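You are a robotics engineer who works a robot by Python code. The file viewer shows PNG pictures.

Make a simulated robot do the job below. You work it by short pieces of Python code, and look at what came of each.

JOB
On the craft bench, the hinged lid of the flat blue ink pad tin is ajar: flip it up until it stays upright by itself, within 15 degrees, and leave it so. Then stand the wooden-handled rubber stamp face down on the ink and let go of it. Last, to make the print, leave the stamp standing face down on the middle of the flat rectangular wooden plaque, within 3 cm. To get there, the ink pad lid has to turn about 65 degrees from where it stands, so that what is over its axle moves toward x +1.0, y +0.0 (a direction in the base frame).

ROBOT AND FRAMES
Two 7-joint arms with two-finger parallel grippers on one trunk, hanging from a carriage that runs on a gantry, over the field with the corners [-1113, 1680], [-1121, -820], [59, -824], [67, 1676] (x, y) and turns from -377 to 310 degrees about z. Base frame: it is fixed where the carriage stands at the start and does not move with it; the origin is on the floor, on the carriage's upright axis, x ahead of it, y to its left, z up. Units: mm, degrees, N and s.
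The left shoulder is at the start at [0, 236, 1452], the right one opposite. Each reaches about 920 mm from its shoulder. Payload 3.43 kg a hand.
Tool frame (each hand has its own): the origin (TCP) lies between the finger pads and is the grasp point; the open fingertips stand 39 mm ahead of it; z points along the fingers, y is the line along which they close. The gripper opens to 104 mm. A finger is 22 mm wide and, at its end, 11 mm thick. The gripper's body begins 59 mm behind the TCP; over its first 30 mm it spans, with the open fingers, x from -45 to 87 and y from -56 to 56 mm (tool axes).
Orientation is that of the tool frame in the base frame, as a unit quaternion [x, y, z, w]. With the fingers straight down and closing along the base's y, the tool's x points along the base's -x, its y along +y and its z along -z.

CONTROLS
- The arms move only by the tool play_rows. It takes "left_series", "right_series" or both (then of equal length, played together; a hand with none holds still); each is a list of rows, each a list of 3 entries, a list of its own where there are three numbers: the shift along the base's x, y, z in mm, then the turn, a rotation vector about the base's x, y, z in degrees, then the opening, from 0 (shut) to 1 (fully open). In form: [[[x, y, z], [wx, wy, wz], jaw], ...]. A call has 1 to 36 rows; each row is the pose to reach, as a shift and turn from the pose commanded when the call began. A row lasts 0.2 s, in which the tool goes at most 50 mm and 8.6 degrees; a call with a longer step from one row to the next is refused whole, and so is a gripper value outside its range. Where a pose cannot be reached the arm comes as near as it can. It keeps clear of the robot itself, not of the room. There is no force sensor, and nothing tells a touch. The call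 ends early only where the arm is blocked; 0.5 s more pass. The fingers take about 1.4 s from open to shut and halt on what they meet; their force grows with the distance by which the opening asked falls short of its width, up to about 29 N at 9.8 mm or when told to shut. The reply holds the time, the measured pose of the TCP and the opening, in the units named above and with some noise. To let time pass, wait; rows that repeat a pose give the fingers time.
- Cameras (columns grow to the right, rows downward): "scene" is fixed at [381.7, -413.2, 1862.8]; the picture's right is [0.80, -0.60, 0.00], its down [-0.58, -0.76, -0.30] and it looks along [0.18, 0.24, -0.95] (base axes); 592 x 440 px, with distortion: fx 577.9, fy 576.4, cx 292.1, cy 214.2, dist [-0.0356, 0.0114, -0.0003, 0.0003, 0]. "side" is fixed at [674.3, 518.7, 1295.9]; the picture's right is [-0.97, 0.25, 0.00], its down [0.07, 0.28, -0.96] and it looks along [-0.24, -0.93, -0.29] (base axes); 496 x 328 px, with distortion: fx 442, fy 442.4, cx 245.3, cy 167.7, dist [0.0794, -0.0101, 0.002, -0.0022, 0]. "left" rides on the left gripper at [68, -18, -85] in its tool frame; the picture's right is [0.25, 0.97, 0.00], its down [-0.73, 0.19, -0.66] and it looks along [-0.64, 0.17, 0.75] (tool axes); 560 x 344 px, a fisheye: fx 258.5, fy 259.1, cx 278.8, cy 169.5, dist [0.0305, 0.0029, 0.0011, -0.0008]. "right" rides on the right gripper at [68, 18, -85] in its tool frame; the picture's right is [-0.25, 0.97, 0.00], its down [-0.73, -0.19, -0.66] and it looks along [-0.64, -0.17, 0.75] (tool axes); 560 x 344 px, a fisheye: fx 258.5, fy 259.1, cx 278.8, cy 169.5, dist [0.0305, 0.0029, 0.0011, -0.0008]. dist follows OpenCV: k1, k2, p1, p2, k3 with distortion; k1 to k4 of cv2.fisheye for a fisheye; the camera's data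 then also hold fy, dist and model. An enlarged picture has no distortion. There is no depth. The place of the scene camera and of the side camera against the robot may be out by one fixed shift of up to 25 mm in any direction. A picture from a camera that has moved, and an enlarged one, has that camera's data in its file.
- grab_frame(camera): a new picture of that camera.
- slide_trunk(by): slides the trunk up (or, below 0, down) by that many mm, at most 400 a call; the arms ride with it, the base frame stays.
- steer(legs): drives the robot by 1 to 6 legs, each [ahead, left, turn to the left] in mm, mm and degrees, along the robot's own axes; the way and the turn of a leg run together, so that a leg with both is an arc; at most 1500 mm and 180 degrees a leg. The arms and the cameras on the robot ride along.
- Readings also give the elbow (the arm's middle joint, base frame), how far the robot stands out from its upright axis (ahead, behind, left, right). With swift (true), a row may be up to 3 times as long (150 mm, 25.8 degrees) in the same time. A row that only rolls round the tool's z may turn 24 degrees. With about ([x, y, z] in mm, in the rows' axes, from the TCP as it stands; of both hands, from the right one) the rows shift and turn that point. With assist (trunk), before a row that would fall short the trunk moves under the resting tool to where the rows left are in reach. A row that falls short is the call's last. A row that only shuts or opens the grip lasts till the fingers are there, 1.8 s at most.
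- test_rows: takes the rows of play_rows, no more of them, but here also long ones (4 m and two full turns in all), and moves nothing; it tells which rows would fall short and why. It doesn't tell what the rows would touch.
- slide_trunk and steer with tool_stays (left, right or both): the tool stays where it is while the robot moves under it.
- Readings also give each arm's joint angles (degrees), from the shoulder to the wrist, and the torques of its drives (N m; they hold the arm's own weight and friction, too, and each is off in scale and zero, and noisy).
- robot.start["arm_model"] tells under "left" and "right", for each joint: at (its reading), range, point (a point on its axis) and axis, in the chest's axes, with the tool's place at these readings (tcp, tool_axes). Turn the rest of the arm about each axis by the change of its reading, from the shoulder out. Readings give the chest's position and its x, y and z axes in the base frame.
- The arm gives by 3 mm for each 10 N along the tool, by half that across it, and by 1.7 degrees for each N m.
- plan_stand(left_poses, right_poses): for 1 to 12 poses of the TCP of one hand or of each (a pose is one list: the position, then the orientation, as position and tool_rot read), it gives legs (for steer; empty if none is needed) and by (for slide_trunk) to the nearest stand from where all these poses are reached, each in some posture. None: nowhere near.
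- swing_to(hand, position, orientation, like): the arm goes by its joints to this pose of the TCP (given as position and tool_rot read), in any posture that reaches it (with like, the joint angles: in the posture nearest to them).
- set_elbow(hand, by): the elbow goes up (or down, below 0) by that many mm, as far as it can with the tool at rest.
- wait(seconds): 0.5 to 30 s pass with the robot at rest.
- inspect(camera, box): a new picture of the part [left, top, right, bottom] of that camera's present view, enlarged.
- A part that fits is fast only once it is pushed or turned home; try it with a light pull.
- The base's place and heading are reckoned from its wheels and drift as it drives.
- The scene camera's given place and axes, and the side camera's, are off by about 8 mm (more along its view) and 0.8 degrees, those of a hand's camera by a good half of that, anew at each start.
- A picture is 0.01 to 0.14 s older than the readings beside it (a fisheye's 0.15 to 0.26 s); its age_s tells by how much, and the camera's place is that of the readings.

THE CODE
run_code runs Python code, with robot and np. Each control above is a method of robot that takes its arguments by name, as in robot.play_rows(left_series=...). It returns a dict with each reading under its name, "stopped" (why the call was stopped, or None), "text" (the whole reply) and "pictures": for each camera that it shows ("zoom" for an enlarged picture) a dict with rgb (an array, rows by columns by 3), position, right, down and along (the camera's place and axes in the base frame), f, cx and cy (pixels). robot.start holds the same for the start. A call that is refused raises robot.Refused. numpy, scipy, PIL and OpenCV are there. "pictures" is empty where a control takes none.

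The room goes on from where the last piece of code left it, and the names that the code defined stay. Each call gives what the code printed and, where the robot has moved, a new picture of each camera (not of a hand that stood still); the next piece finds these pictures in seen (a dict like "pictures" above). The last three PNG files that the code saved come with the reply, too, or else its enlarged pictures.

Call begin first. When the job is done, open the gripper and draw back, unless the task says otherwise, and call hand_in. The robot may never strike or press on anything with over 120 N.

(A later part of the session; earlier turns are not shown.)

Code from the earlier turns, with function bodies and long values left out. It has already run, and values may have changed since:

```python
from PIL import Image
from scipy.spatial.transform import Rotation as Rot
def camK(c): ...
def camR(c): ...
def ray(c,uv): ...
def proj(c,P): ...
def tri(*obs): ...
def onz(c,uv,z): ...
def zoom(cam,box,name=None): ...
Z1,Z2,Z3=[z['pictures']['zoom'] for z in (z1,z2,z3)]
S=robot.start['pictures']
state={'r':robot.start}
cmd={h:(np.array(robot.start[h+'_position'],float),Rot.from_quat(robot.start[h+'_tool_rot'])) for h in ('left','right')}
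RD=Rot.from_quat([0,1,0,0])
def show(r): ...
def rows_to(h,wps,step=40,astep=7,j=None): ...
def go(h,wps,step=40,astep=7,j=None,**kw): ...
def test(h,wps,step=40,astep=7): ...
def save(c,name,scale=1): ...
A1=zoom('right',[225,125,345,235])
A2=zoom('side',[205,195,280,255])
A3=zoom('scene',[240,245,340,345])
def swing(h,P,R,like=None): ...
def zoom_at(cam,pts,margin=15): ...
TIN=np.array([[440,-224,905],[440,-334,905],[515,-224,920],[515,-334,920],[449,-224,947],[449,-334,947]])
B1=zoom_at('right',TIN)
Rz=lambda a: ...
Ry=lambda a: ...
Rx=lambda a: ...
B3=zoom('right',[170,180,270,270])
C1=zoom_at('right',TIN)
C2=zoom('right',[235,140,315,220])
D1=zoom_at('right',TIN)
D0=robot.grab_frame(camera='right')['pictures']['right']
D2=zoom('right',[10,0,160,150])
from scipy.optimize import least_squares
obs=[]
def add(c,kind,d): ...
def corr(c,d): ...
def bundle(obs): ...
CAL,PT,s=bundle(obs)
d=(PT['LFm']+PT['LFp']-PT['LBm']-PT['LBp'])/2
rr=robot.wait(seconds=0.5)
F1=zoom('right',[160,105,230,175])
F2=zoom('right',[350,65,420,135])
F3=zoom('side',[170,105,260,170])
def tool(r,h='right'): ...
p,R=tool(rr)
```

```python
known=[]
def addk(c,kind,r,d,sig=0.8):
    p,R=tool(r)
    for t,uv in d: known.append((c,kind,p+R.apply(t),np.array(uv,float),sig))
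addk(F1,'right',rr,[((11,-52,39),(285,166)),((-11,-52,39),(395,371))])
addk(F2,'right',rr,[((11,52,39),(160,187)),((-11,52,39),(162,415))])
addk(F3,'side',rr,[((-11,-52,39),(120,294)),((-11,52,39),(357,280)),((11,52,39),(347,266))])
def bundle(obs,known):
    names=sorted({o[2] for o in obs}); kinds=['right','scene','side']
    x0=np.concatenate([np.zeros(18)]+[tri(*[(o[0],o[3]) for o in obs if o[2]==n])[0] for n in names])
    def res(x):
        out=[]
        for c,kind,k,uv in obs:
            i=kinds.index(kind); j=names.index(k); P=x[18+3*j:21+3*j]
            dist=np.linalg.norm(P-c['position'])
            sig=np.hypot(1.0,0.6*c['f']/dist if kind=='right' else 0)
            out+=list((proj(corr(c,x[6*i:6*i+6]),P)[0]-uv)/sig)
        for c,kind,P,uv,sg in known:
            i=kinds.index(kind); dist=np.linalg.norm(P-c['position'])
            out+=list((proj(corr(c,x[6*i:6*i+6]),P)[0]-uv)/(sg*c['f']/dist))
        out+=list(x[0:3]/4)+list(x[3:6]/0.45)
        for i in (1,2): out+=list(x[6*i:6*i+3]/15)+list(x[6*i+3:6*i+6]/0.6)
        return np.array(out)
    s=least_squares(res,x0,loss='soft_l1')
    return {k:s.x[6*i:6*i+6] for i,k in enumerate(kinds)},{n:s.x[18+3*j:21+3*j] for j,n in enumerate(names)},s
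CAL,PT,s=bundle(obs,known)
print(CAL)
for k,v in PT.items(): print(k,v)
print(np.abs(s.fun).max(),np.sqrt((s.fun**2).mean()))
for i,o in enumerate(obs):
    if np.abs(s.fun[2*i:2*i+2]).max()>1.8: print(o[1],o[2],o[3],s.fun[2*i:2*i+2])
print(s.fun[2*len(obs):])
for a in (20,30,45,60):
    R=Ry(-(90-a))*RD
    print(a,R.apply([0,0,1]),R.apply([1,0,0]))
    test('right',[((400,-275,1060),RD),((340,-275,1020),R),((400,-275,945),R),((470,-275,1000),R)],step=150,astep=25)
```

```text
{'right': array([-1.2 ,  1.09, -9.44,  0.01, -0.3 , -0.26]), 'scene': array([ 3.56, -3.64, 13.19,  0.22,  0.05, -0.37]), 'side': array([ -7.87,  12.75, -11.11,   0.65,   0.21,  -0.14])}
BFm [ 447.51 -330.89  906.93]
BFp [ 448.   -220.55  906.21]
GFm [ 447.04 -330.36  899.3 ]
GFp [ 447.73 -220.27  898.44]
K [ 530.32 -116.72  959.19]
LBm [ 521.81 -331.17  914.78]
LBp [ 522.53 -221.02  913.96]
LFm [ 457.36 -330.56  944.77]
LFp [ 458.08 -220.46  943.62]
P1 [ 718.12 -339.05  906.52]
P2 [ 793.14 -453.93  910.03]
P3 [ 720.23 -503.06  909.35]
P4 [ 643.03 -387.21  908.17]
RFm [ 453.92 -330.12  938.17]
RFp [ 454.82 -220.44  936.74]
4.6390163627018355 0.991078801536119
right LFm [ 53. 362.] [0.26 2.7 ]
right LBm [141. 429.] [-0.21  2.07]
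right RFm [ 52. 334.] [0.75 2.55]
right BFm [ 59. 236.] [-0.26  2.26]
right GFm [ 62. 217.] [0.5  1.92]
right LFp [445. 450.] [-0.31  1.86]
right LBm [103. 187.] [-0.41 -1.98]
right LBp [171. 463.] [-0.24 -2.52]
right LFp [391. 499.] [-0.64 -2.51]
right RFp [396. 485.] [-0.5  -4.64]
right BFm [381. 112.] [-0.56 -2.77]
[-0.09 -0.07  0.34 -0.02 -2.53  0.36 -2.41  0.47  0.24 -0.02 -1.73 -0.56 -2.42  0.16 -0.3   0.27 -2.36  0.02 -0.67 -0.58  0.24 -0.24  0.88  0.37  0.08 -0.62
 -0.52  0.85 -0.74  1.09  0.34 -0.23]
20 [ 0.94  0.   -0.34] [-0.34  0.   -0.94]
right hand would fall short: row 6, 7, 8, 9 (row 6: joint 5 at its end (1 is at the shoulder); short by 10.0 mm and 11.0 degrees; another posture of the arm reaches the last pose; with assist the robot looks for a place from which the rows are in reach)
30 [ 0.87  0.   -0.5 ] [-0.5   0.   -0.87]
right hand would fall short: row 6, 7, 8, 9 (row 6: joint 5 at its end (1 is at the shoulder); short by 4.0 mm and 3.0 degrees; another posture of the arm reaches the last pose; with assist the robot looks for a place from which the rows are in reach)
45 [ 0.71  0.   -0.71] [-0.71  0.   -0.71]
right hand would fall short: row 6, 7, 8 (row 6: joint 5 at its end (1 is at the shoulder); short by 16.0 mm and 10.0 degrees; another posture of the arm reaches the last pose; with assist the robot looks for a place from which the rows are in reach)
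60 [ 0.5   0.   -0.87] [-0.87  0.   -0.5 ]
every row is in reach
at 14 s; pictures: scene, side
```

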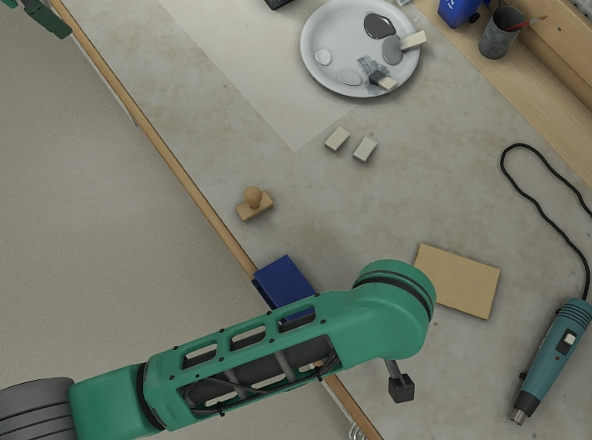

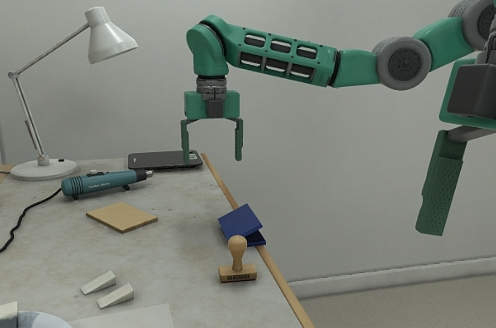

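```python
RA=lambda a: Ry(-(90-a))*RD
r=go('right',[((400,-275,1070),RD),((360,-275,1020),RA(60))])
r=go('right',[((360,-275,1020),RA(60))],j=0.0)
rr=robot.wait(seconds=0.7); state['r']=rr; show(rr)
p,R=tool(rr)
pts=[p+R.apply(t) for t in [(11,11,65),(-11,11,65),(11,-11,0),(-11,-11,0),(-11,11,0)]]
G1=zoom_at('side',np.array(pts),margin=18)
G2=zoom('right',[220,60,340,180])
for a in (45,50,55,60):
    R=RA(a); print(a)
    test('right',[((370,-275,970),R),((410,-275,955),R),((440,-275,1000),R),((490,-275,1015),R)],step=150,astep=25)
```

```text
right at [ 358.4 -274.8 1020.1] err [-1.6  0.2  0.1] aerr [-0.22 -0.02 -0.06] w 104.0 stopped None
right at [ 358.3 -274.6 1019.9] err [-1.7  0.4 -0.1] aerr [-0.22 -0.02 -0.06] w 0.1 stopped None
left [425.3, 259.6, 1164.8] [0.041, 0.992, 0.044, 0.109] 104.0 [1.1, 19.8, -27.5, 139.0, 99.8, 165.0, 96.0]
right [358.3, -274.5, 1019.8] [0.0, 0.966, -0.002, 0.259] 0.1 [8.7, -37.0, 15.1, 122.2, 160.1, 83.8, 146.9]
stopped None t 20.9 chest [0.4, -0.0, 1468.9]
45
right hand would fall short: row 1, 2, 3, 4 (row 1: joint 5 at its end (1 is at the shoulder); short by 37.0 mm and 11.0 degrees; another posture of the arm reaches the last pose; with assist the robot looks for a place from which the rows are in reach)
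50
right hand would fall short: row 1, 2, 3 (row 1: joint 5 at its end (1 is at the shoulder); short by 31.0 mm and 6.0 degrees; another posture of the arm reaches the last pose; with assist the robot looks for a place from which the rows are in reach)
55
right hand would fall short: row 1, 2 (row 1: joint 5 at its end (1 is at the shoulder); short by 15.0 mm and 1.0 degrees; another posture of the arm reaches the last pose; with assist the robot looks for a place from which the rows are in reach)
60
every row is in reach
at 21 s; pictures: scene, right, side, 057_zoom.png, 058_zoom.png
```

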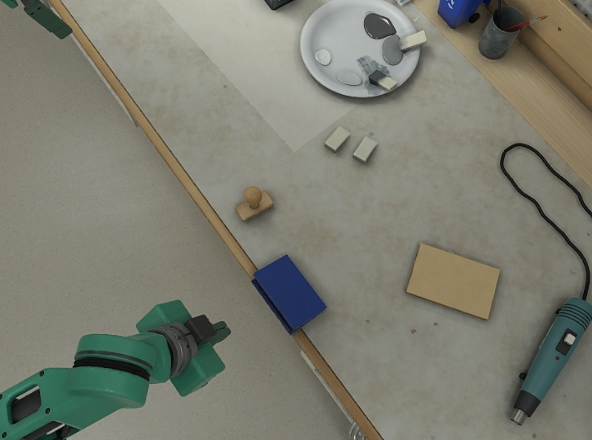

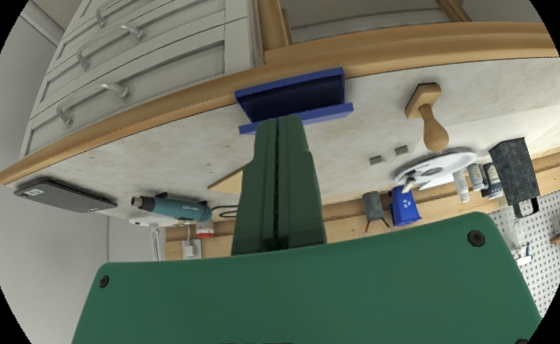

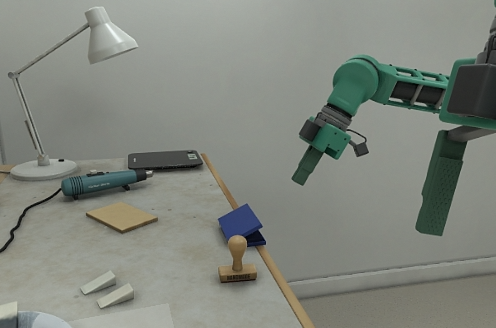

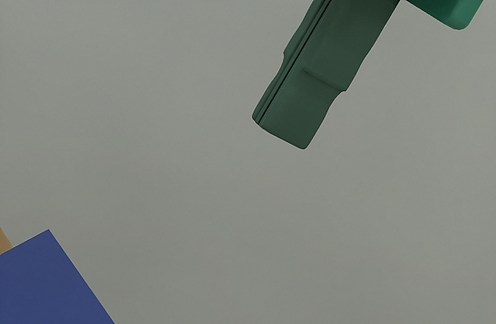

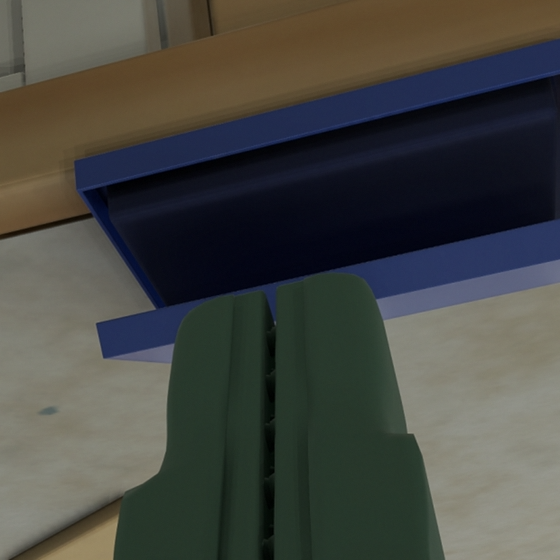

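```python
from PIL import ImageDraw
def overlay(c,kind,pts,name,lines=()):
    im=Image.fromarray(np.asarray(c['rgb']).astype(np.uint8)); d=ImageDraw.Draw(im)
    cc=corr(c,CAL[kind])
    for uv in proj(cc,pts): d.ellipse([uv[0]-2,uv[1]-2,uv[0]+2,uv[1]+2],outline=(255,0,0))
    for L in lines: d.line([tuple(u) for u in proj(cc,L)],fill=(255,255,0))
    im.save(name)
def in_tool_plane(c,kind,uv,r,axis,val):
    o,d=ray(corr(c,CAL[kind]),uv); p,R=tool(r); o=R.inv().apply(o-p); d=R.inv().apply(d)
    return o+d*(val-o[axis])/d[axis]
print(in_tool_plane(G1,'side',(258,125),rr,1,0),in_tool_plane(G1,'side',(306,151),rr,1,11),in_tool_plane(G1,'side',(263,129),rr,1,11))
print(in_tool_plane(G2,'right',(270,288),rr,0,11),in_tool_plane(G2,'right',(175,305),rr,0,11),in_tool_plane(G2,'right',(368,268),rr,0,11))
for k in ('BFm','GFm','RFm','LFm'): print(k,proj(corr(G2,CAL['right']),PT[k]))
print(proj(corr(G1,CAL['side']),PT['LFm']))
```

```text
[-9.19 -0.   19.55] [12.22 11.   18.84] [-11.67  11.    18.88]
[11.   -1.25 21.04] [ 11.   -12.81  22.12] [11.   10.2  20.53]
BFm [[ 76.16 189.1 ]]
GFm [[ 75.68 158.97]]
RFm [[ 98.71 324.57]]
LFm [[104.47 358.55]]
[[ 48.77 228.92]]
at 21 s; pictures: none, as the robot has not moved
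```

```python
R60=RA(60); YL=-275.5
HX,HZ,RL=519.3,907.0,71.5
def tcp_for(theta,back=0.0,s=14):
    c=np.array([HX-RL*np.cos(np.radians(theta)),YL,HZ+RL*np.sin(np.radians(theta))])
    return c-R60.apply([-11-back,0,20-s])
print(tcp_for(25.2,6))
P0=tcp_for(25.2,6)
test('right',[((395,YL,975),R60),((405,YL,P0[2]),R60),(P0,R60)]+[(tcp_for(t),R60) for t in range(30,91,10)])
r=go('right',[((395,YL,975),R60),((410,YL,P0[2]),R60)],step=15)
r=go('right',[(P0,R60)],step=5)
rr=robot.wait(seconds=0.5); state['r']=rr; show(rr)
H1=zoom('side',[205,175,305,255])
H2=zoom_at('right',np.array([PT[k] for k in ('GFm','GFp','LFm','LFp')]),margin=15)
```

```text
[ 436.88 -275.5   934.14]
every row is in reach
right at [ 408.4 -274.4  934.7] err [-1.6   1.1   0.56] aerr [-0.22 -0.02 -0.06] w 0.1 stopped None
right at [ 435.2 -275.3  934.4] err [-1.68  0.2   0.26] aerr [-0.22 -0.02 -0.06] w 0.1 stopped None
left [425.3, 259.6, 1164.8] [0.041, 0.992, 0.044, 0.109] 104.0 [1.1, 19.8, -27.5, 139.0, 99.8, 165.0, 96.0]
right [434.9, -275.3, 934.3] [0.0, 0.966, -0.002, 0.259] 0.1 [6.8, -14.5, -0.8, 107.1, 163.2, 73.0, 152.2]
stopped None t 24.9 chest [0.4, -0.0, 1468.9]
at 25 s; pictures: scene, right, side, 068_zoom.png, 070_zoom.png
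```

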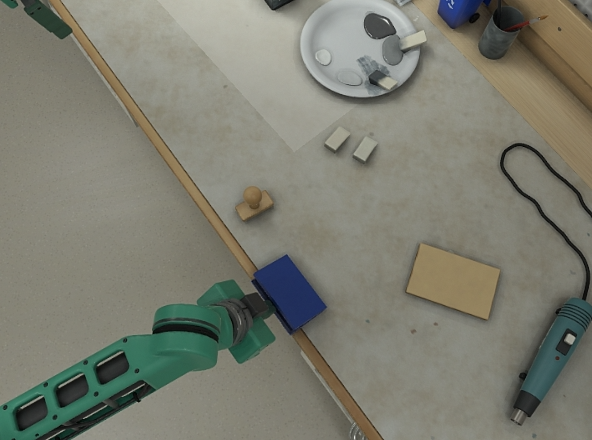

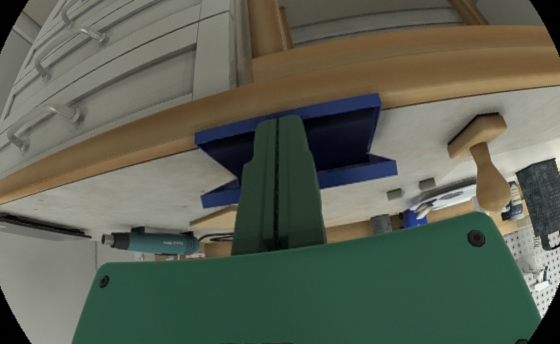

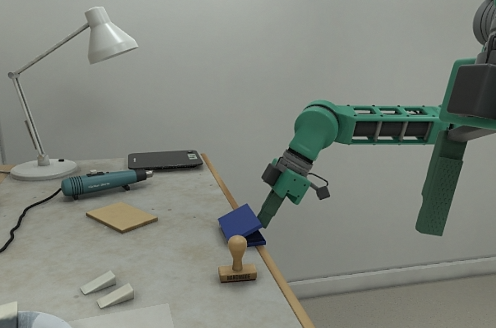

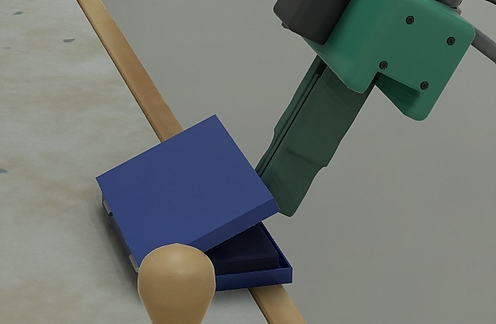

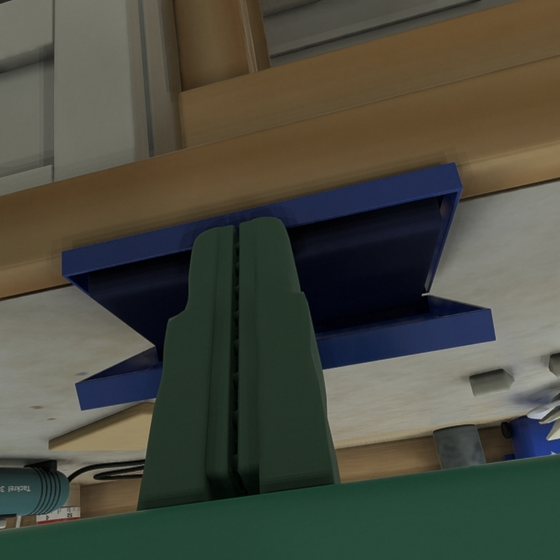

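```python
for k in ('GFm','BFm','RFm','LFm','GFp','BFp','RFp','LFp'): print(k,proj(corr(H2,CAL['right']),PT[k]))
OFF=np.array([1.7,0,0])
r=go('right',[(tcp_for(25.2,6)+OFF+[2,0,2],R60)]+[(tcp_for(t)+OFF,R60) for t in np.arange(27,42.1,1.5)],step=2.5)
rr=robot.wait(seconds=0.5); state['r']=rr; show(rr)
H3=zoom('side',[205,175,305,255])
H4=zoom('scene',[240,245,340,345])
```

```text
GFm [[ 64.77 249.45]]
BFm [[ 64.06 273.96]]
RFm [[ 79.17 383.39]]
LFm [[ 84.25 408.99]]
GFp [[456.   157.87]]
BFp [[462.57 184.15]]
RFp [[490.78 304.65]]
LFp [[495.51 334.99]]
right at [ 454.2 -277.1  953.7] err [-1.14 -1.6  -0.84] aerr [-0.22 -0.02 -0.06] w 0.1 stopped None
left [425.3, 259.6, 1164.8] [0.041, 0.992, 0.044, 0.109] 104.0 [1.1, 19.8, -27.5, 139.0, 99.8, 165.0, 96.0]
right [454.3, -277.1, 953.7] [0.0, 0.966, -0.002, 0.259] 0.1 [6.5, -12.1, 0.6, 106.4, 161.6, 76.9, 151.4]
stopped None t 28.8 chest [0.4, -0.0, 1468.9]
at 29 s; pictures: scene, right, side, 074_zoom.png, 075_zoom.png
```

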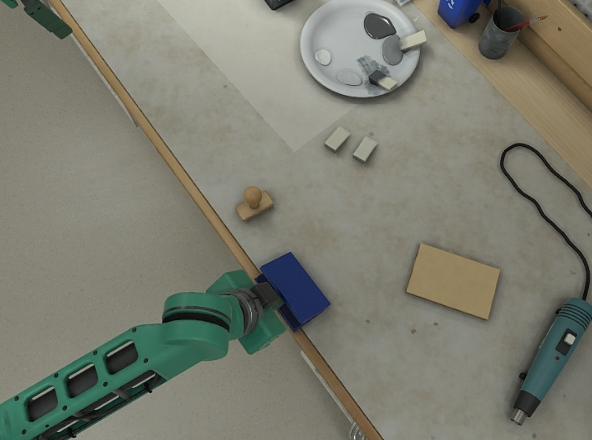

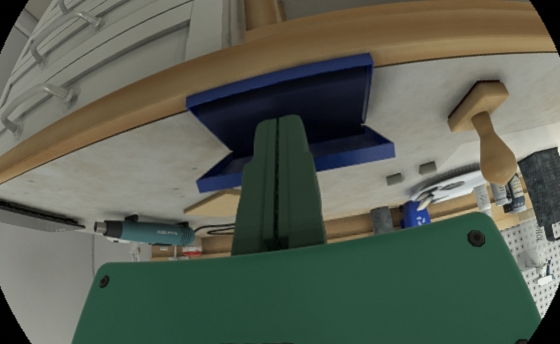

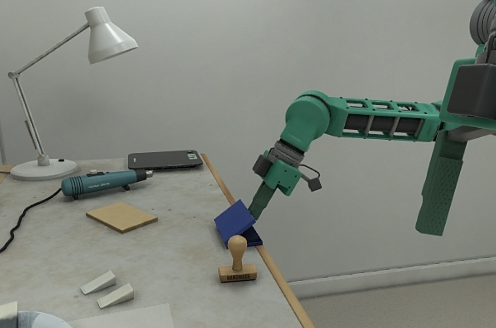

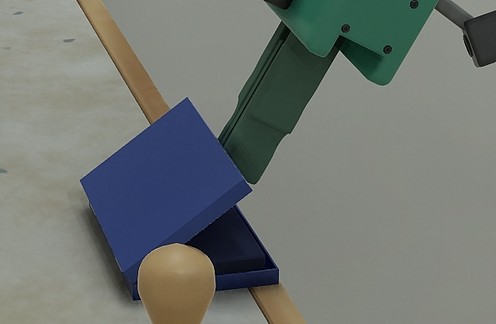

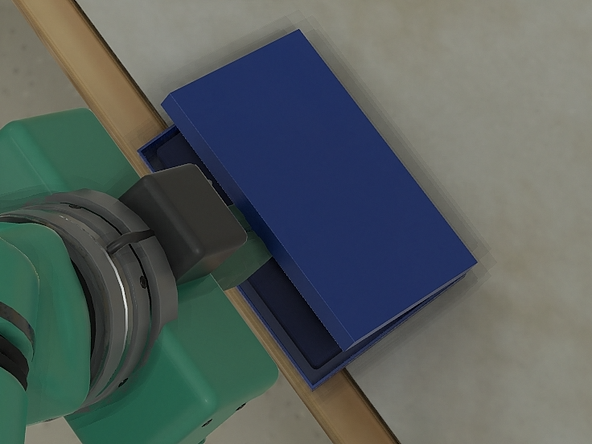

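```python
p=cmd['right'][0]
r=go('right',[(p+[-10,0,-2],R60),(p+[-45,0,15],R60)],step=5)
rr=robot.wait(seconds=0.7); state['r']=rr; show(rr)
I1=zoom('side',[205,185,280,255])
I2=zoom('scene',[245,240,345,340])
I3=zoom_at('right',np.array([PT[k] for k in ('GFm','GFp','LFm','LFp')]),margin=22)
```

```text
right at [ 407.6 -274.9  970.6] err [-2.74  0.6   1.06] aerr [-0.22 -0.02 -0.06] w 0.1 stopped None
left [425.3, 259.6, 1164.8] [0.041, 0.992, 0.044, 0.109] 104.0 [1.1, 19.8, -27.5, 139.0, 99.8, 165.0, 96.0]
right [407.9, -274.9, 970.6] [0.0, 0.966, -0.002, 0.259] 0.1 [7.3, -20.7, 1.5, 115.2, 161.5, 78.5, 150.0]
stopped None t 32.0 chest [0.4, -0.0, 1468.9]
at 32 s; pictures: scene, right, side, 079_zoom.png, 080_zoom.png, 082_zoom.png
```

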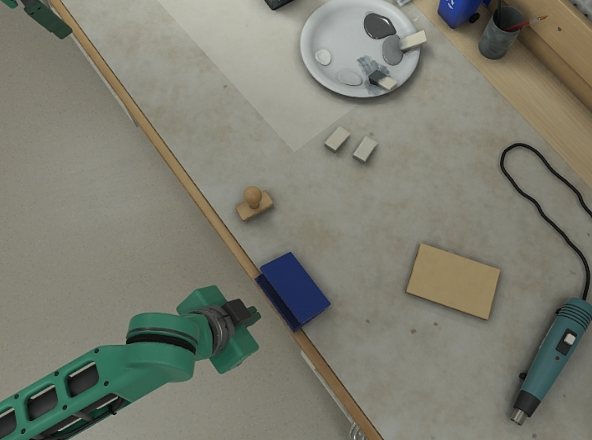

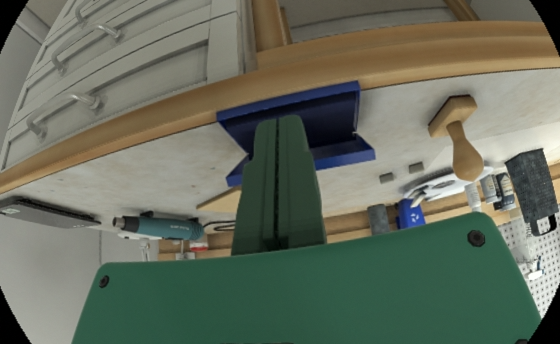

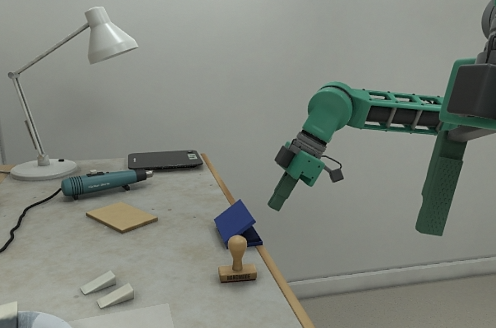

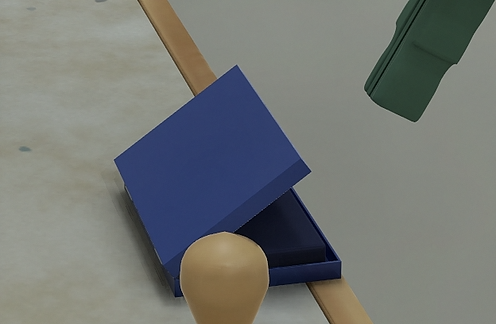

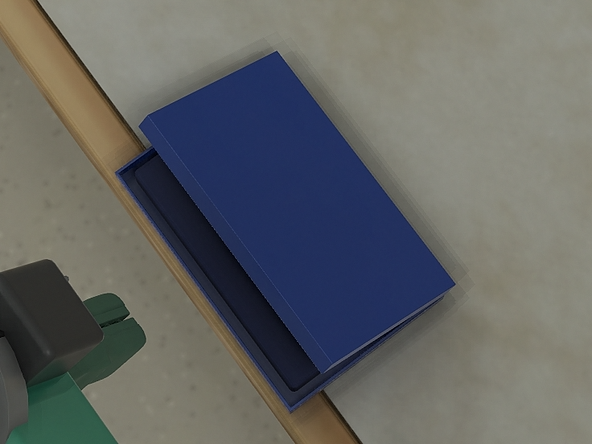

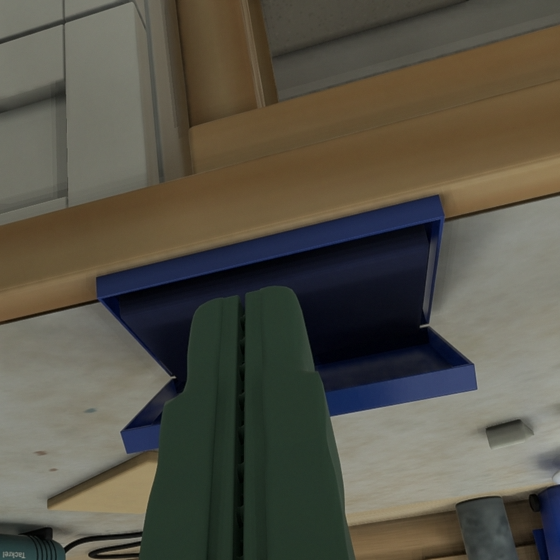

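```python
cr=lambda c:corr(c,CAL['right']); cs=lambda c:corr(c,CAL['side']); cn=lambda c:corr(c,CAL['scene'])
N={}
N['LFm']=tri((cs(I1),(237,65)),(cn(I2),(332,364)),(cr(I3),(127,453)))
N['LFp']=tri((cs(I1),(302,158)),(cn(I2),(148,115)),(cr(I3),(477,389)))
N['RFp']=tri((cs(I1),(311,171)),(cn(I2),(139,126)),(cr(I3),(474,364)))
N['RFm']=tri((cn(I2),(323,374)),(cr(I3),(121,431)))
N['LBm']=tri((cs(I1),(114,160)),(cn(I2),(456,285)))
N['LBp']=tri((cs(I1),(164,266)),(cn(I2),(277,51)))
N['BFp']=tri((cs(I1),(342,261)),(cn(I2),(115,172)),(cr(I3),(444,219)))
N['BFm']=tri((cn(I2),(291,412)),(cr(I3),(97,298)))
N['GFp']=tri((cs(I1),(341,279)),(cr(I3),(439,196)))
for k,v in N.items(): print(k,v, v[0]-PT[k])
d=(N['LFm'][0]+N['LFp'][0]-N['LBm'][0]-N['LBp'][0])/2; print('lid',d,np.linalg.norm(d),np.degrees(np.arctan2(d[2],-d[0])))
RP=lambda a: Ry(-(90-a))*Rz(90)*RD
HX=526.5
def pinch_pose(t,r=76,n=3.7):
    u=np.array([-np.cos(np.radians(t)),0,np.sin(np.radians(t))]); v=np.array([np.sin(np.radians(t)),0,np.cos(np.radians(t))])
    return np.array([HX,YL,HZ])+r*u+n*v
for a in (36,45,55):
    print(a)
    test('right',[(pinch_pose(60,130),RP(60)),(pinch_pose(a,120),RP(a)),(pinch_pose(a),RP(a))]+[(pinch_pose(t),RP(t)) for t in (60,75,90)],step=150,astep=25)
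```

```text
LFm (array([ 472.33, -330.65,  954.96]), array([0.56, 0.08, 0.56])) [14.98 -0.09 10.19]
LFp (array([ 472.62, -220.47,  954.78]), array([0.39, 0.46, 0.23])) [14.53 -0.01 11.16]
RFp (array([ 468.44, -220.47,  948.51]), array([0.26, 0.28, 0.34])) [13.62 -0.03 11.77]
RFm (array([ 468.51, -330.73,  947.88]), array([0.15, 0.15])) [14.59 -0.61  9.7 ]
LBm (array([ 530.14, -331.45,  914.12]), array([0.12, 0.12])) [ 8.33 -0.28 -0.66]
LBp (array([ 530.37, -221.02,  913.1 ]), array([0.13, 0.13])) [ 7.84 -0.01 -0.85]
BFp (array([ 454.71, -220.59,  906.78]), array([0.34, 0.23, 0.22])) [ 6.7  -0.04  0.57]
BFm (array([ 454.64, -330.92,  905.97]), array([0.28, 0.28])) [ 7.13 -0.03 -0.96]
GFp (array([ 454.92, -220.1 ,  898.62]), array([0.07, 0.07])) [7.19 0.17 0.18]
lid [-57.78   0.68  41.26] 71.00339190132047 35.52896261336176
36
right hand would fall short: row 5, 6, 7 (row 5: joint 5 at its end (1 is at the shoulder); short by 35.0 mm and 17.0 degrees; another posture of the arm reaches the last pose; with assist the robot looks for a place from which the rows are in reach)
45
right hand would fall short: row 5, 6, 7 (row 5: joint 5 at its end (1 is at the shoulder); short by 15.0 mm and 7.0 degrees; another posture of the arm reaches the last pose; with assist the robot looks for a place from which the rows are in reach)
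55
every row is in reach
at 32 s; pictures: scene, side
```

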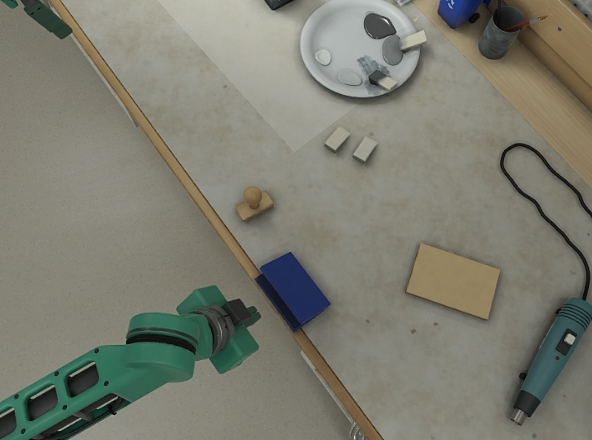

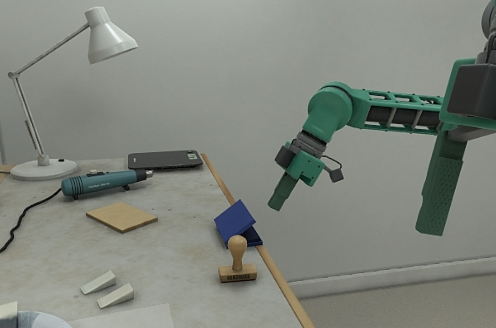

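```python
AM=robot.start['arm_model']
def fk(h,q,chest):
    m=AM[h]; R=np.eye(3); t=np.zeros(3); pts=[]
    for i in range(7):
        a=np.array(m['axis'][i]);p=np.array(m['point'][i]); pts.append(R@p+t+chest)
        Ri=Rot.from_rotvec(a/np.linalg.norm(a)*np.radians(q[i]-m['at'][i])).as_matrix()
        t=t+R@(p-Ri@p); R=R@Ri
    return R@np.array(m['tcp'])+t+chest,Rot.from_matrix(R@np.array(m['tool_axes']).T),np.array(pts)
def ik(h,P,R,chest,q0):
    rg=np.array(AM[h]['range']); mid=rg.mean(1); hw=(rg[:,1]-rg[:,0])/2
    def res(q):
        p,Q,_=fk(h,q,chest)
        return np.concatenate([p-P,np.degrees((Q*R.inv()).as_rotvec())*3,0.8*((q-mid)/hw)**7])
    s=least_squares(res,np.clip(q0,rg[:,0]+.1,rg[:,1]-.1),bounds=(rg[:,0],rg[:,1]))
    return s.x,np.linalg.norm(s.fun[:6])
r=state['r']; print(fk('right',r['right_joint angles'],np.array(r['chest position']))[0],r['right_position'])
HX,HZ=526.4,906.7
for dz in (0,-120,-180,-240,-300):
    ch=np.array([0,0,1469+dz]); q=np.array(r['right_joint angles'],float); q[6]-=90
    print(dz)
    for P,R in [(pinch_pose(35.5,125),RP(35.5))]+[(pinch_pose(t),RP(t)) for t in (35.5,60,90)]+[(pinch_pose(90,130),RP(90))]:
        q,e=ik('right',P,R,ch,q); print('  ',P,q,round(e,1),fk('right',q,ch)[2][3])
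for P,a in [((470,330,1300),45),((480,300,1330),35),((500,300,1350),30)]:
    print(P,a);test('left',[((440,270,1180),RA(55)),(P,RA(a))])
```

```text
[ 408.03 -275.29  968.5 ] [407.9, -274.9, 970.6]
0
   [ 426.78 -275.5   982.3 ] [  2.92 -21.49 -12.78 121.56 164.    38.8   83.34] 18.0 [-119.09 -229.86 1163.78]
   [ 466.68 -275.5   953.85] [  2.64 -13.83 -12.67 111.36 164.    35.82  85.14] 17.7 [ -77.11 -232.36 1150.54]
   [ 491.6  -275.5   974.37] [  5.89  -2.62  -5.   106.01 159.96  81.15  60.55] 0.0 [   8.34 -236.78 1142.24]
   [ 530.1 -275.5  982.7] [  4.28  22.24  -1.54  77.39 138.27 121.42  43.99] 0.0 [ 153.03 -247.38 1181.35]
   [ 530.1 -275.5 1036.7] [  4.28  10.09  27.18  65.61 133.57 129.11  39.28] 0.0 [ 155.66 -247.57 1203.87]
-120
   [ 426.78 -275.5   982.3 ] [  5.14 -20.74 -12.68 139.67 164.    61.97  69.82] 11.9 [-114.56 -225.63 1042.16]
   [ 466.68 -275.5   953.85] [  4.34 -13.93 -12.91 130.41 164.    58.64  71.95] 12.2 [ -78.25 -229.98 1030.85]
   [ 491.6  -275.5   974.37] [  5.89   0.79  -3.11 119.05 149.79 105.12  51.57] 0.0 [  33.01 -239.33 1024.24]
   [ 530.1 -275.5  982.7] [  4.28  -1.89  65.5   39.37 133.45 129.29  39.17] 0.0 [ 155.75 -247.58 1149.17]
   [ 530.1 -275.5 1036.7] [  4.28  -2.23  77.12  31.41 129.58 135.06  35.3 ] 0.0 [ 159.14 -247.84 1181.55]
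-180
   [ 426.78 -275.5   982.3 ] [  7.19 -18.08 -11.55 146.03 164.    74.11  62.92] 5.7 [ -96.74 -223.72  976.18]
   [ 466.68 -275.5   953.85] [  5.97 -11.62 -12.67 137.5  164.    70.12  65.44] 6.6 [ -64.52 -229.17  967.8 ]
   [ 491.6  -275.5   974.37] [  5.9    3.79   0.32 121.9  142.94 118.44  45.19] 0.0 [  59.39 -242.05  969.08]
   [ 530.1 -275.5  982.7] [  4.28  -2.02  77.81  31.03 128.91 136.02  34.63] 0.0 [ 159.8  -247.89 1124.14]
   [ 530.1 -275.5 1036.7] [  4.29   0.99  83.02  27.53 121.89 145.42  27.6 ] 0.0 [ 167.04 -248.43 1147.82]
-240
   [ 426.78 -275.5   982.3 ] [  8.94 -32.24  22.21 134.18 163.78  83.16  58.22] 0.0 [ -76.48 -223.9   926.48]
   [ 466.68 -275.5   953.85] [  7.73 -19.8   10.19 131.52 163.94  80.2   60.08] 0.0 [ -44.35 -229.9   911.18]
   [ 491.6  -275.5   974.37] [  5.9   -0.25  19.54 114.39 135.57 130.69  38.16] 0.0 [  87.71 -244.98  927.12]
   [ 530.1 -275.5  982.7] [  4.29   1.44  83.55  27.04 121.02 146.52  26.74] 0.0 [ 167.94 -248.5  1090.69]
   [ 530.1 -275.5 1036.7] [  4.29   6.68  88.49  20.74 112.66 156.41  18.38] 0.0 [ 175.94 -249.1  1120.39]
-300
   [ 426.78 -275.5   982.3 ] [  8.94 -29.05  30.34 133.76 157.82  97.13  54.08] 0.0 [ -36.89 -230.12  866.86]
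   [ 466.68 -275.5   953.85] [  7.73 -17.57  18.14 131.57 158.55  93.19  56.27] 0.0 [  -9.57 -234.62  853.55]
   [ 491.6  -275.5   974.37] [  5.9  -18.29  62.59  89.61 135.33 131.06  37.92] 0.0 [  88.59 -245.07  926.  ]
   [ 530.1 -275.5  982.7] [  4.29   7.4   89.06  19.8  111.7  157.49  17.41] 0.0 [ 176.76 -249.16 1064.19]
   [ 530.1 -275.5 1036.7] [  4.29  16.    95.     7.13 105.7  164.    11.41] 0.6 [ 181.53 -249.52 1106.59]
(470, 330, 1300) 45
every row is in reach
(480, 300, 1330) 35
every row is in reach
(500, 300, 1350) 30
every row is in reach
at 32 s; pictures: scene, side
```

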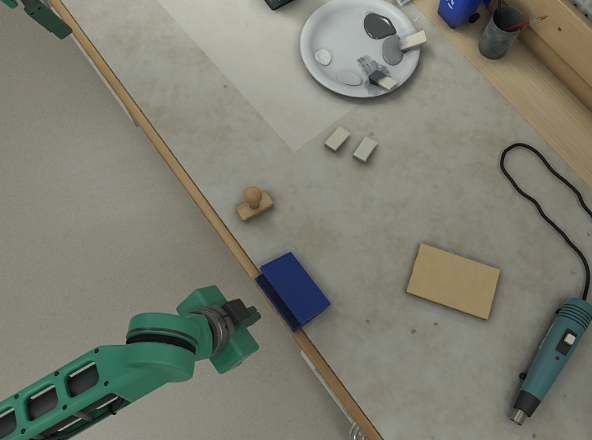

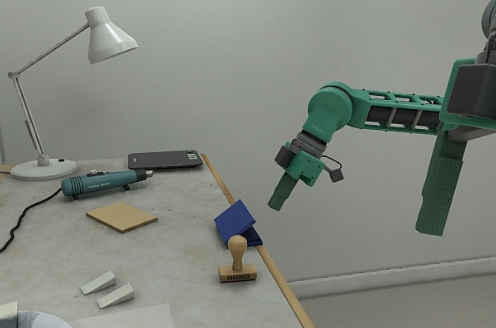

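```python
r=go('left',[((440,270,1180),RA(55)),((500,300,1360),RA(28))])
r=go('right',[((410,YL,1030),RA(62)),((410,YL,1030),RP(62))],j=0.25)
show(r)
r=robot.slide_trunk(by=-260,tool_stays='right'); state['r']=r; print(r['text'])
cmd['left']=tool(r,'left')
```

```text
left at [ 480.3  321.6 1393.5] err [-19.7  21.6  33.5] aerr [-7.18 13.68 -3.24] w 104.0 stopped None
time_s: 34.5
left_position: [480.3, 321.6, 1393.5]
left_tool_rot: [-0.008, 0.91, -0.068, 0.408]
left_gripper_width: 104.0
left_joint angles: [19.1, 39.3, -27.5, 147.8, 142.6, 147.6, 119.8]
left_joint torques: [1.46, 15.95, 6.13, 10.41, 0.36, -0.71, -0.16]
left_elbow: [159.0, 292.7, 1193.3]
right_position: [407.9, -274.8, 970.6]
right_tool_rot: [0.0, 0.966, -0.002, 0.259]
right_gripper_width: 0.1
right_joint angles: [7.3, -20.7, 1.5, 115.2, 161.5, 78.4, 150.0]
right_joint torques: [0.27, 6.02, 11.39, 11.44, 0.25, -0.44, -0.06]
right_elbow: [-71.7, -227.3, 1152.5]
left joints allow a turn about the tool's z of: [290.0, -50.0]
trunk travel left (down, up): [-643.0, -3.0]
robot x, y, heading: [-3.1, 0.8, 0.1]
stands out: [519.0, 135.0, 402.0, 337.0]
chest position: [0.4, -0.0, 1468.9]
chest axes: [[1.0, 0.0, 0.0], [0.0, 1.0, 0.0], [0.0, 0.0, 1.0]]
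right at [ 408.  -276.3 1027.7] err [-2.  -0.8 -2.3] aerr [ 0.2   0.01 -0.12] w 26.1 stopped None
left [480.4, 321.7, 1393.6] [-0.008, 0.91, -0.067, 0.408] 104.0 [19.1, 39.4, -27.5, 147.8, 142.5, 147.7, 119.8]
right [408.0, -276.3, 1027.7] [-0.685, 0.687, -0.17, 0.172] 26.1 [7.4, -22.8, 9.7, 118.6, 155.9, 92.9, 55.1]
stopped None t 38.7 chest [0.4, -0.0, 1468.9]
time_s: 43.2
left_position: [479.7, 323.0, 1131.7]
left_tool_rot: [-0.008, 0.91, -0.068, 0.408]
left_gripper_width: 104.0
left_joint angles: [19.1, 35.1, -19.5, 144.1, 142.3, 147.9, 119.6]
left_joint torques: [1.94, 16.46, 6.05, 9.69, 0.23, -0.41, -0.29]
left_elbow: [160.6, 293.2, 932.5]
right_position: [408.8, -275.3, 1027.5]
right_tool_rot: [-0.684, 0.688, -0.17, 0.172]
right_gripper_width: 26.1
right_joint angles: [7.4, -17.6, 45.8, 116.3, 114.8, 158.4, 16.3]
right_joint torques: [0.72, 7.74, 14.38, 7.31, 0.23, 0.05, -0.17]
right_elbow: [59.5, -246.1, 936.7]
trunk travel left (down, up): [-383.0, 257.0]
robot x, y, heading: [-3.1, 0.8, 0.1]
stands out: [519.0, 125.0, 402.0, 372.0]
chest position: [-0.7, 0.7, 1209.2]
chest axes: [[1.0, 0.0, -0.0001], [0.0, 1.0, 0.0], [0.0001, 0.0, 1.0]]
at 43 s; pictures: scene, right, left, side
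```

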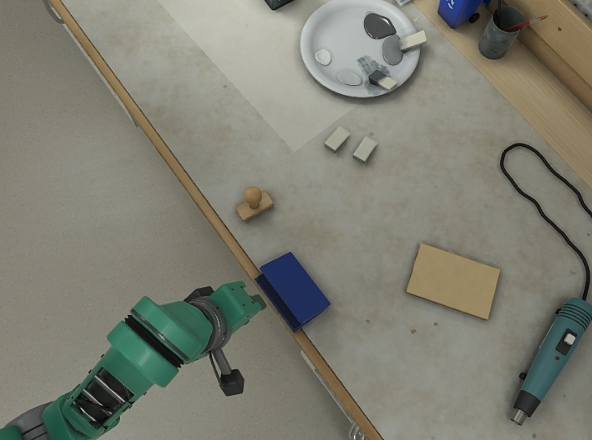

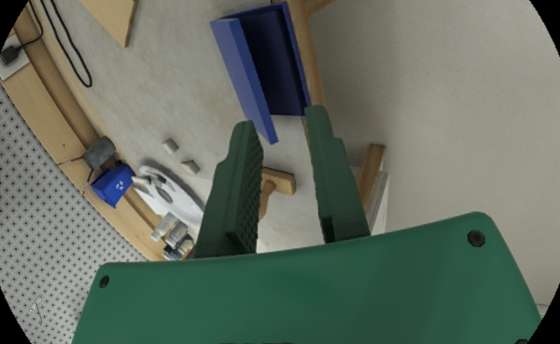

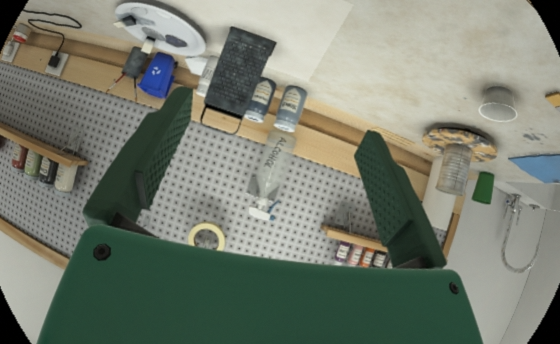

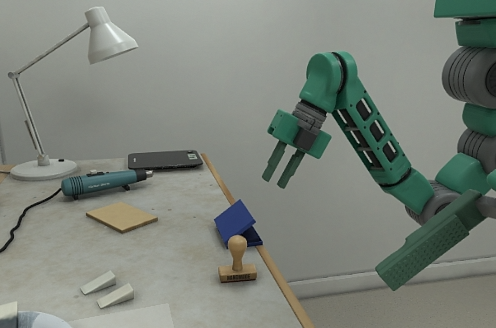

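```python
T0=35.5
test('right',[(pinch_pose(T0,120),RP(T0)),(pinch_pose(T0,72),RP(T0))]+[(pinch_pose(t,72),RP(t)) for t in (45,55,65,75,85,92)]+[(pinch_pose(90,125),RP(90))],step=40,astep=8)
r=go('right',[(pinch_pose(T0,120),RP(T0))],step=15,astep=5,j=0.2)
rr=robot.wait(seconds=0.7); state['r']=rr; show(rr)
J1=zoom('side',[205,160,325,255])
J2=zoom('right',[170,0,370,190])
```

```text
every row is in reach
right at [ 430.2 -275.2  977.4] err [-0.65  0.3  -2.  ] aerr [ 0.18 -0.04  0.  ] w 20.9 stopped None
left [479.7, 323.0, 1131.7] [-0.008, 0.91, -0.068, 0.408] 104.0 [19.1, 34.7, -19.5, 144.2, 143.0, 147.0, 120.1]
right [430.1, -275.2, 977.3] [-0.628, 0.629, -0.323, 0.325] 20.9 [9.0, -24.7, 13.4, 139.2, 162.1, 87.7, 57.0]
stopped None t 46.3 chest [-0.3, 0.2, 1213.0]
at 46 s; pictures: scene, right, side, 099_zoom.png, 100_zoom.png
```

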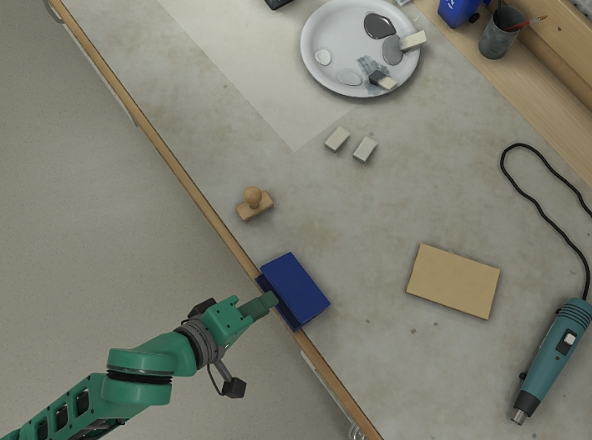

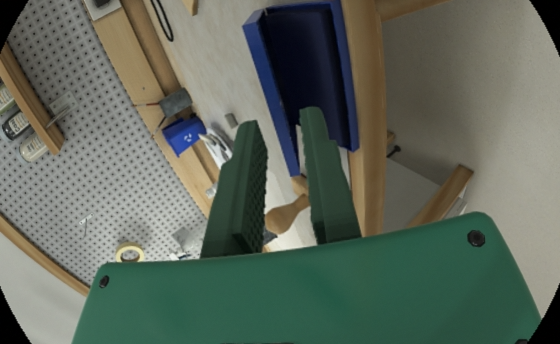

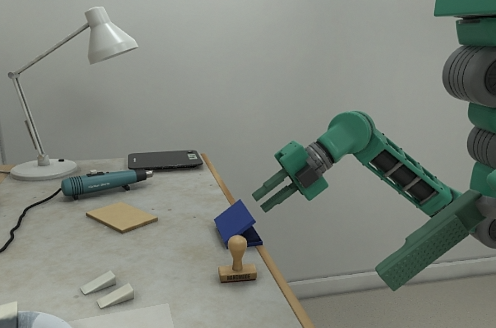

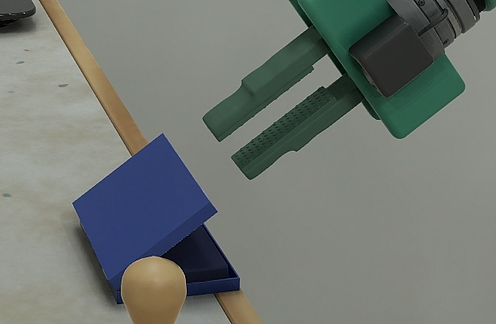

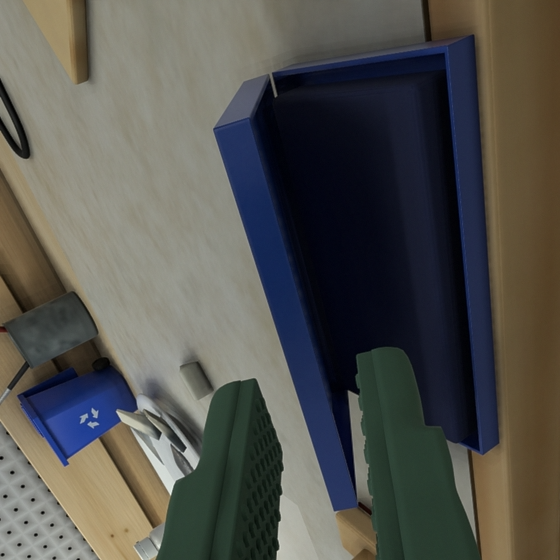

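```python
print('tip side',in_tool_plane(J1,'side',(219,142),rr,0,-11),in_tool_plane(J1,'side',(243,171),rr,0,-11))
print('tip hand',in_tool_plane(J2,'right',(256,378),rr,0,11),in_tool_plane(J2,'right',(355,355),rr,0,11))
for k,uv in (('LFm',(214,128)),('RFm',(250,117)),('LFp',(335,511)),('RFp',(357,508)),('BFm',(446,42)),('GFm',(474,35))):
    print(k,proj(cr(J2),N[k][0] if k in N else PT[k]+[7.1,0,0]),uv)
p,R=tool(rr)
for k in ('LFm','RFm','LFp','RFp'): print(k,R.inv().apply(N[k][0]-p))
OFF=np.array([0.7,0,1.5])
r=go('right',[(pinch_pose(T0,74)+OFF,RP(T0))],step=5)
rr=robot.wait(seconds=0.5); state['r']=rr; show(rr)
p,R=tool(rr)
for k in ('LFm','RFm','LFp','RFp'): print(k,R.inv().apply(N[k][0]-p))
J3=zoom('side',[205,175,305,255])
J4=zoom('right',[170,0,370,220])
```

```text
tip side [-11.   -10.88  23.16] [-11.    13.66  22.38]
tip hand [ 11.   -11.33  27.37] [11.   11.81 27.51]
LFm [[219.4  138.59]] (214, 128)
RFm [[256.58 125.78]] (250, 117)
LFp [[338.04 515.89]] (335, 511)
RFp [[360.84 511.18]] (357, 508)
BFm [[453.38  53.4 ]] (446, 42)
GFm [[478.02  46.46]] (474, 35)
LFm [55.52 -6.44 47.25]
RFm [55.63  1.54 48.25]
LFp [-54.65  -6.18  47.8 ]
RFp [-54.64   1.35  48.03]
right at [ 467.4 -275.2  953.5] err [-1.6   0.3  -0.68] aerr [0.25 0.03 0.04] w 20.9 stopped None
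left [479.7, 323.0, 1131.7] [-0.008, 0.91, -0.068, 0.408] 104.0 [19.1, 34.7, -19.5, 144.2, 143.0, 147.0, 120.1]
right [467.4, -275.2, 953.7] [-0.628, 0.629, -0.322, 0.325] 20.9 [7.9, -19.3, 12.2, 131.7, 163.0, 83.4, 59.1]
stopped None t 49.3 chest [-0.3, 0.2, 1213.0]
LFm [55.45 -4.07  3.11]
RFm [55.56  3.92  4.11]
LFp [-54.73  -3.73   3.79]
RFp [-54.71   3.79   4.03]
at 49 s; pictures: scene, right, side, 104_zoom.png, 105_zoom.png
```

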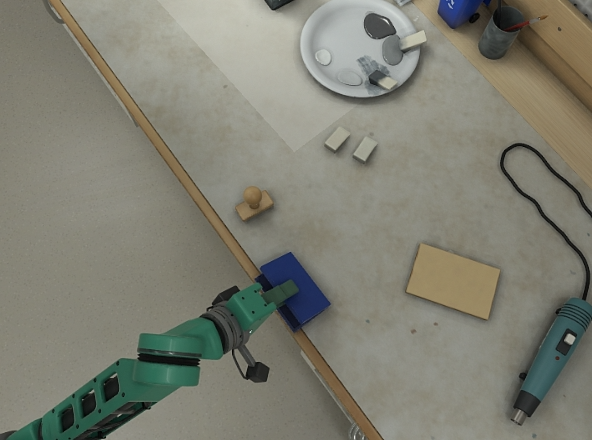

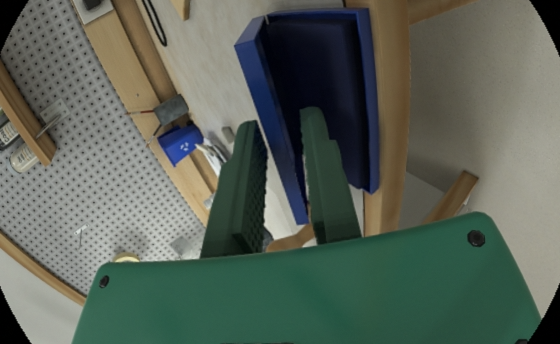

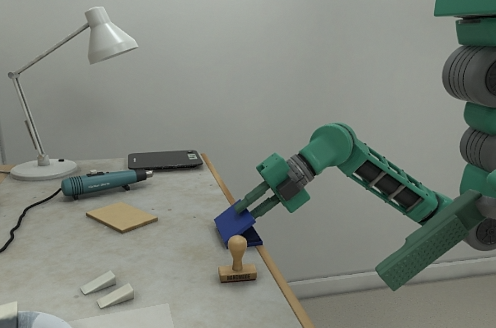

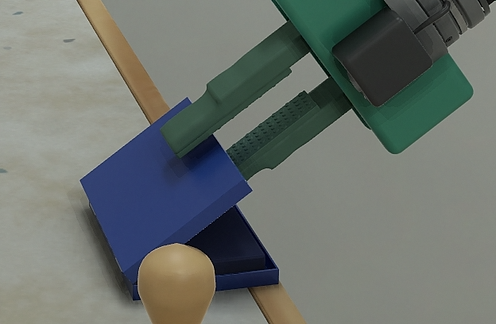

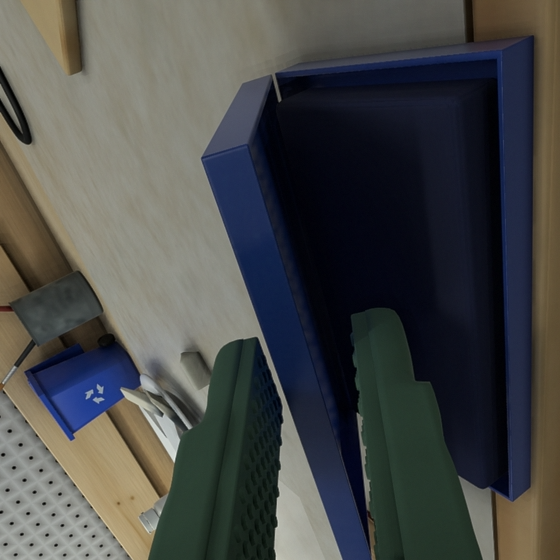

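```python
r=go('right',[cmd['right']],j=0.025)
rr=robot.wait(seconds=0.5); show(rr)
OFF=np.array([0.7,0,1.5])
r=go('right',[(pinch_pose(t,74)+OFF,RP(t)) for t in np.linspace(T0,55,11)[1:]],step=5,astep=3)
rr=robot.wait(seconds=0.5); state['r']=rr; show(rr)
K1=zoom('side',[195,175,295,255])
K2=zoom('right',[170,0,420,250])
```

```text
right at [ 467.9 -276.8  954.9] err [-1.1  -1.3   0.72] aerr [ 0.14 -0.22  0.07] w 8.1 stopped None
left [479.8, 323.0, 1131.7] [-0.008, 0.91, -0.068, 0.408] 104.0 [19.1, 34.7, -19.5, 144.2, 143.0, 147.0, 120.1]
right [467.8, -276.8, 954.8] [0.628, -0.627, 0.325, -0.326] 8.1 [7.9, -19.3, 12.1, 131.7, 163.0, 83.2, 59.1]
stopped None t 50.7 chest [-0.2, 0.2, 1213.0]
right at [ 486.  -274.9  972.3] err [-1.69  0.6   1.36] aerr [ 0.23 -0.41 -0.18] w 8.1 stopped None
left [479.9, 322.9, 1131.8] [-0.008, 0.91, -0.067, 0.41] 104.0 [19.1, 34.7, -19.5, 144.2, 143.0, 147.0, 120.1]
right [486.1, -274.9, 972.3] [-0.672, 0.675, -0.214, 0.216] 8.1 [6.3, -5.6, 23.1, 116.9, 141.1, 123.2, 42.9]
stopped None t 53.6 chest [-0.1, 0.1, 1213.0]
at 54 s; pictures: scene, right, side, 111_zoom.png, 112_zoom.png
```

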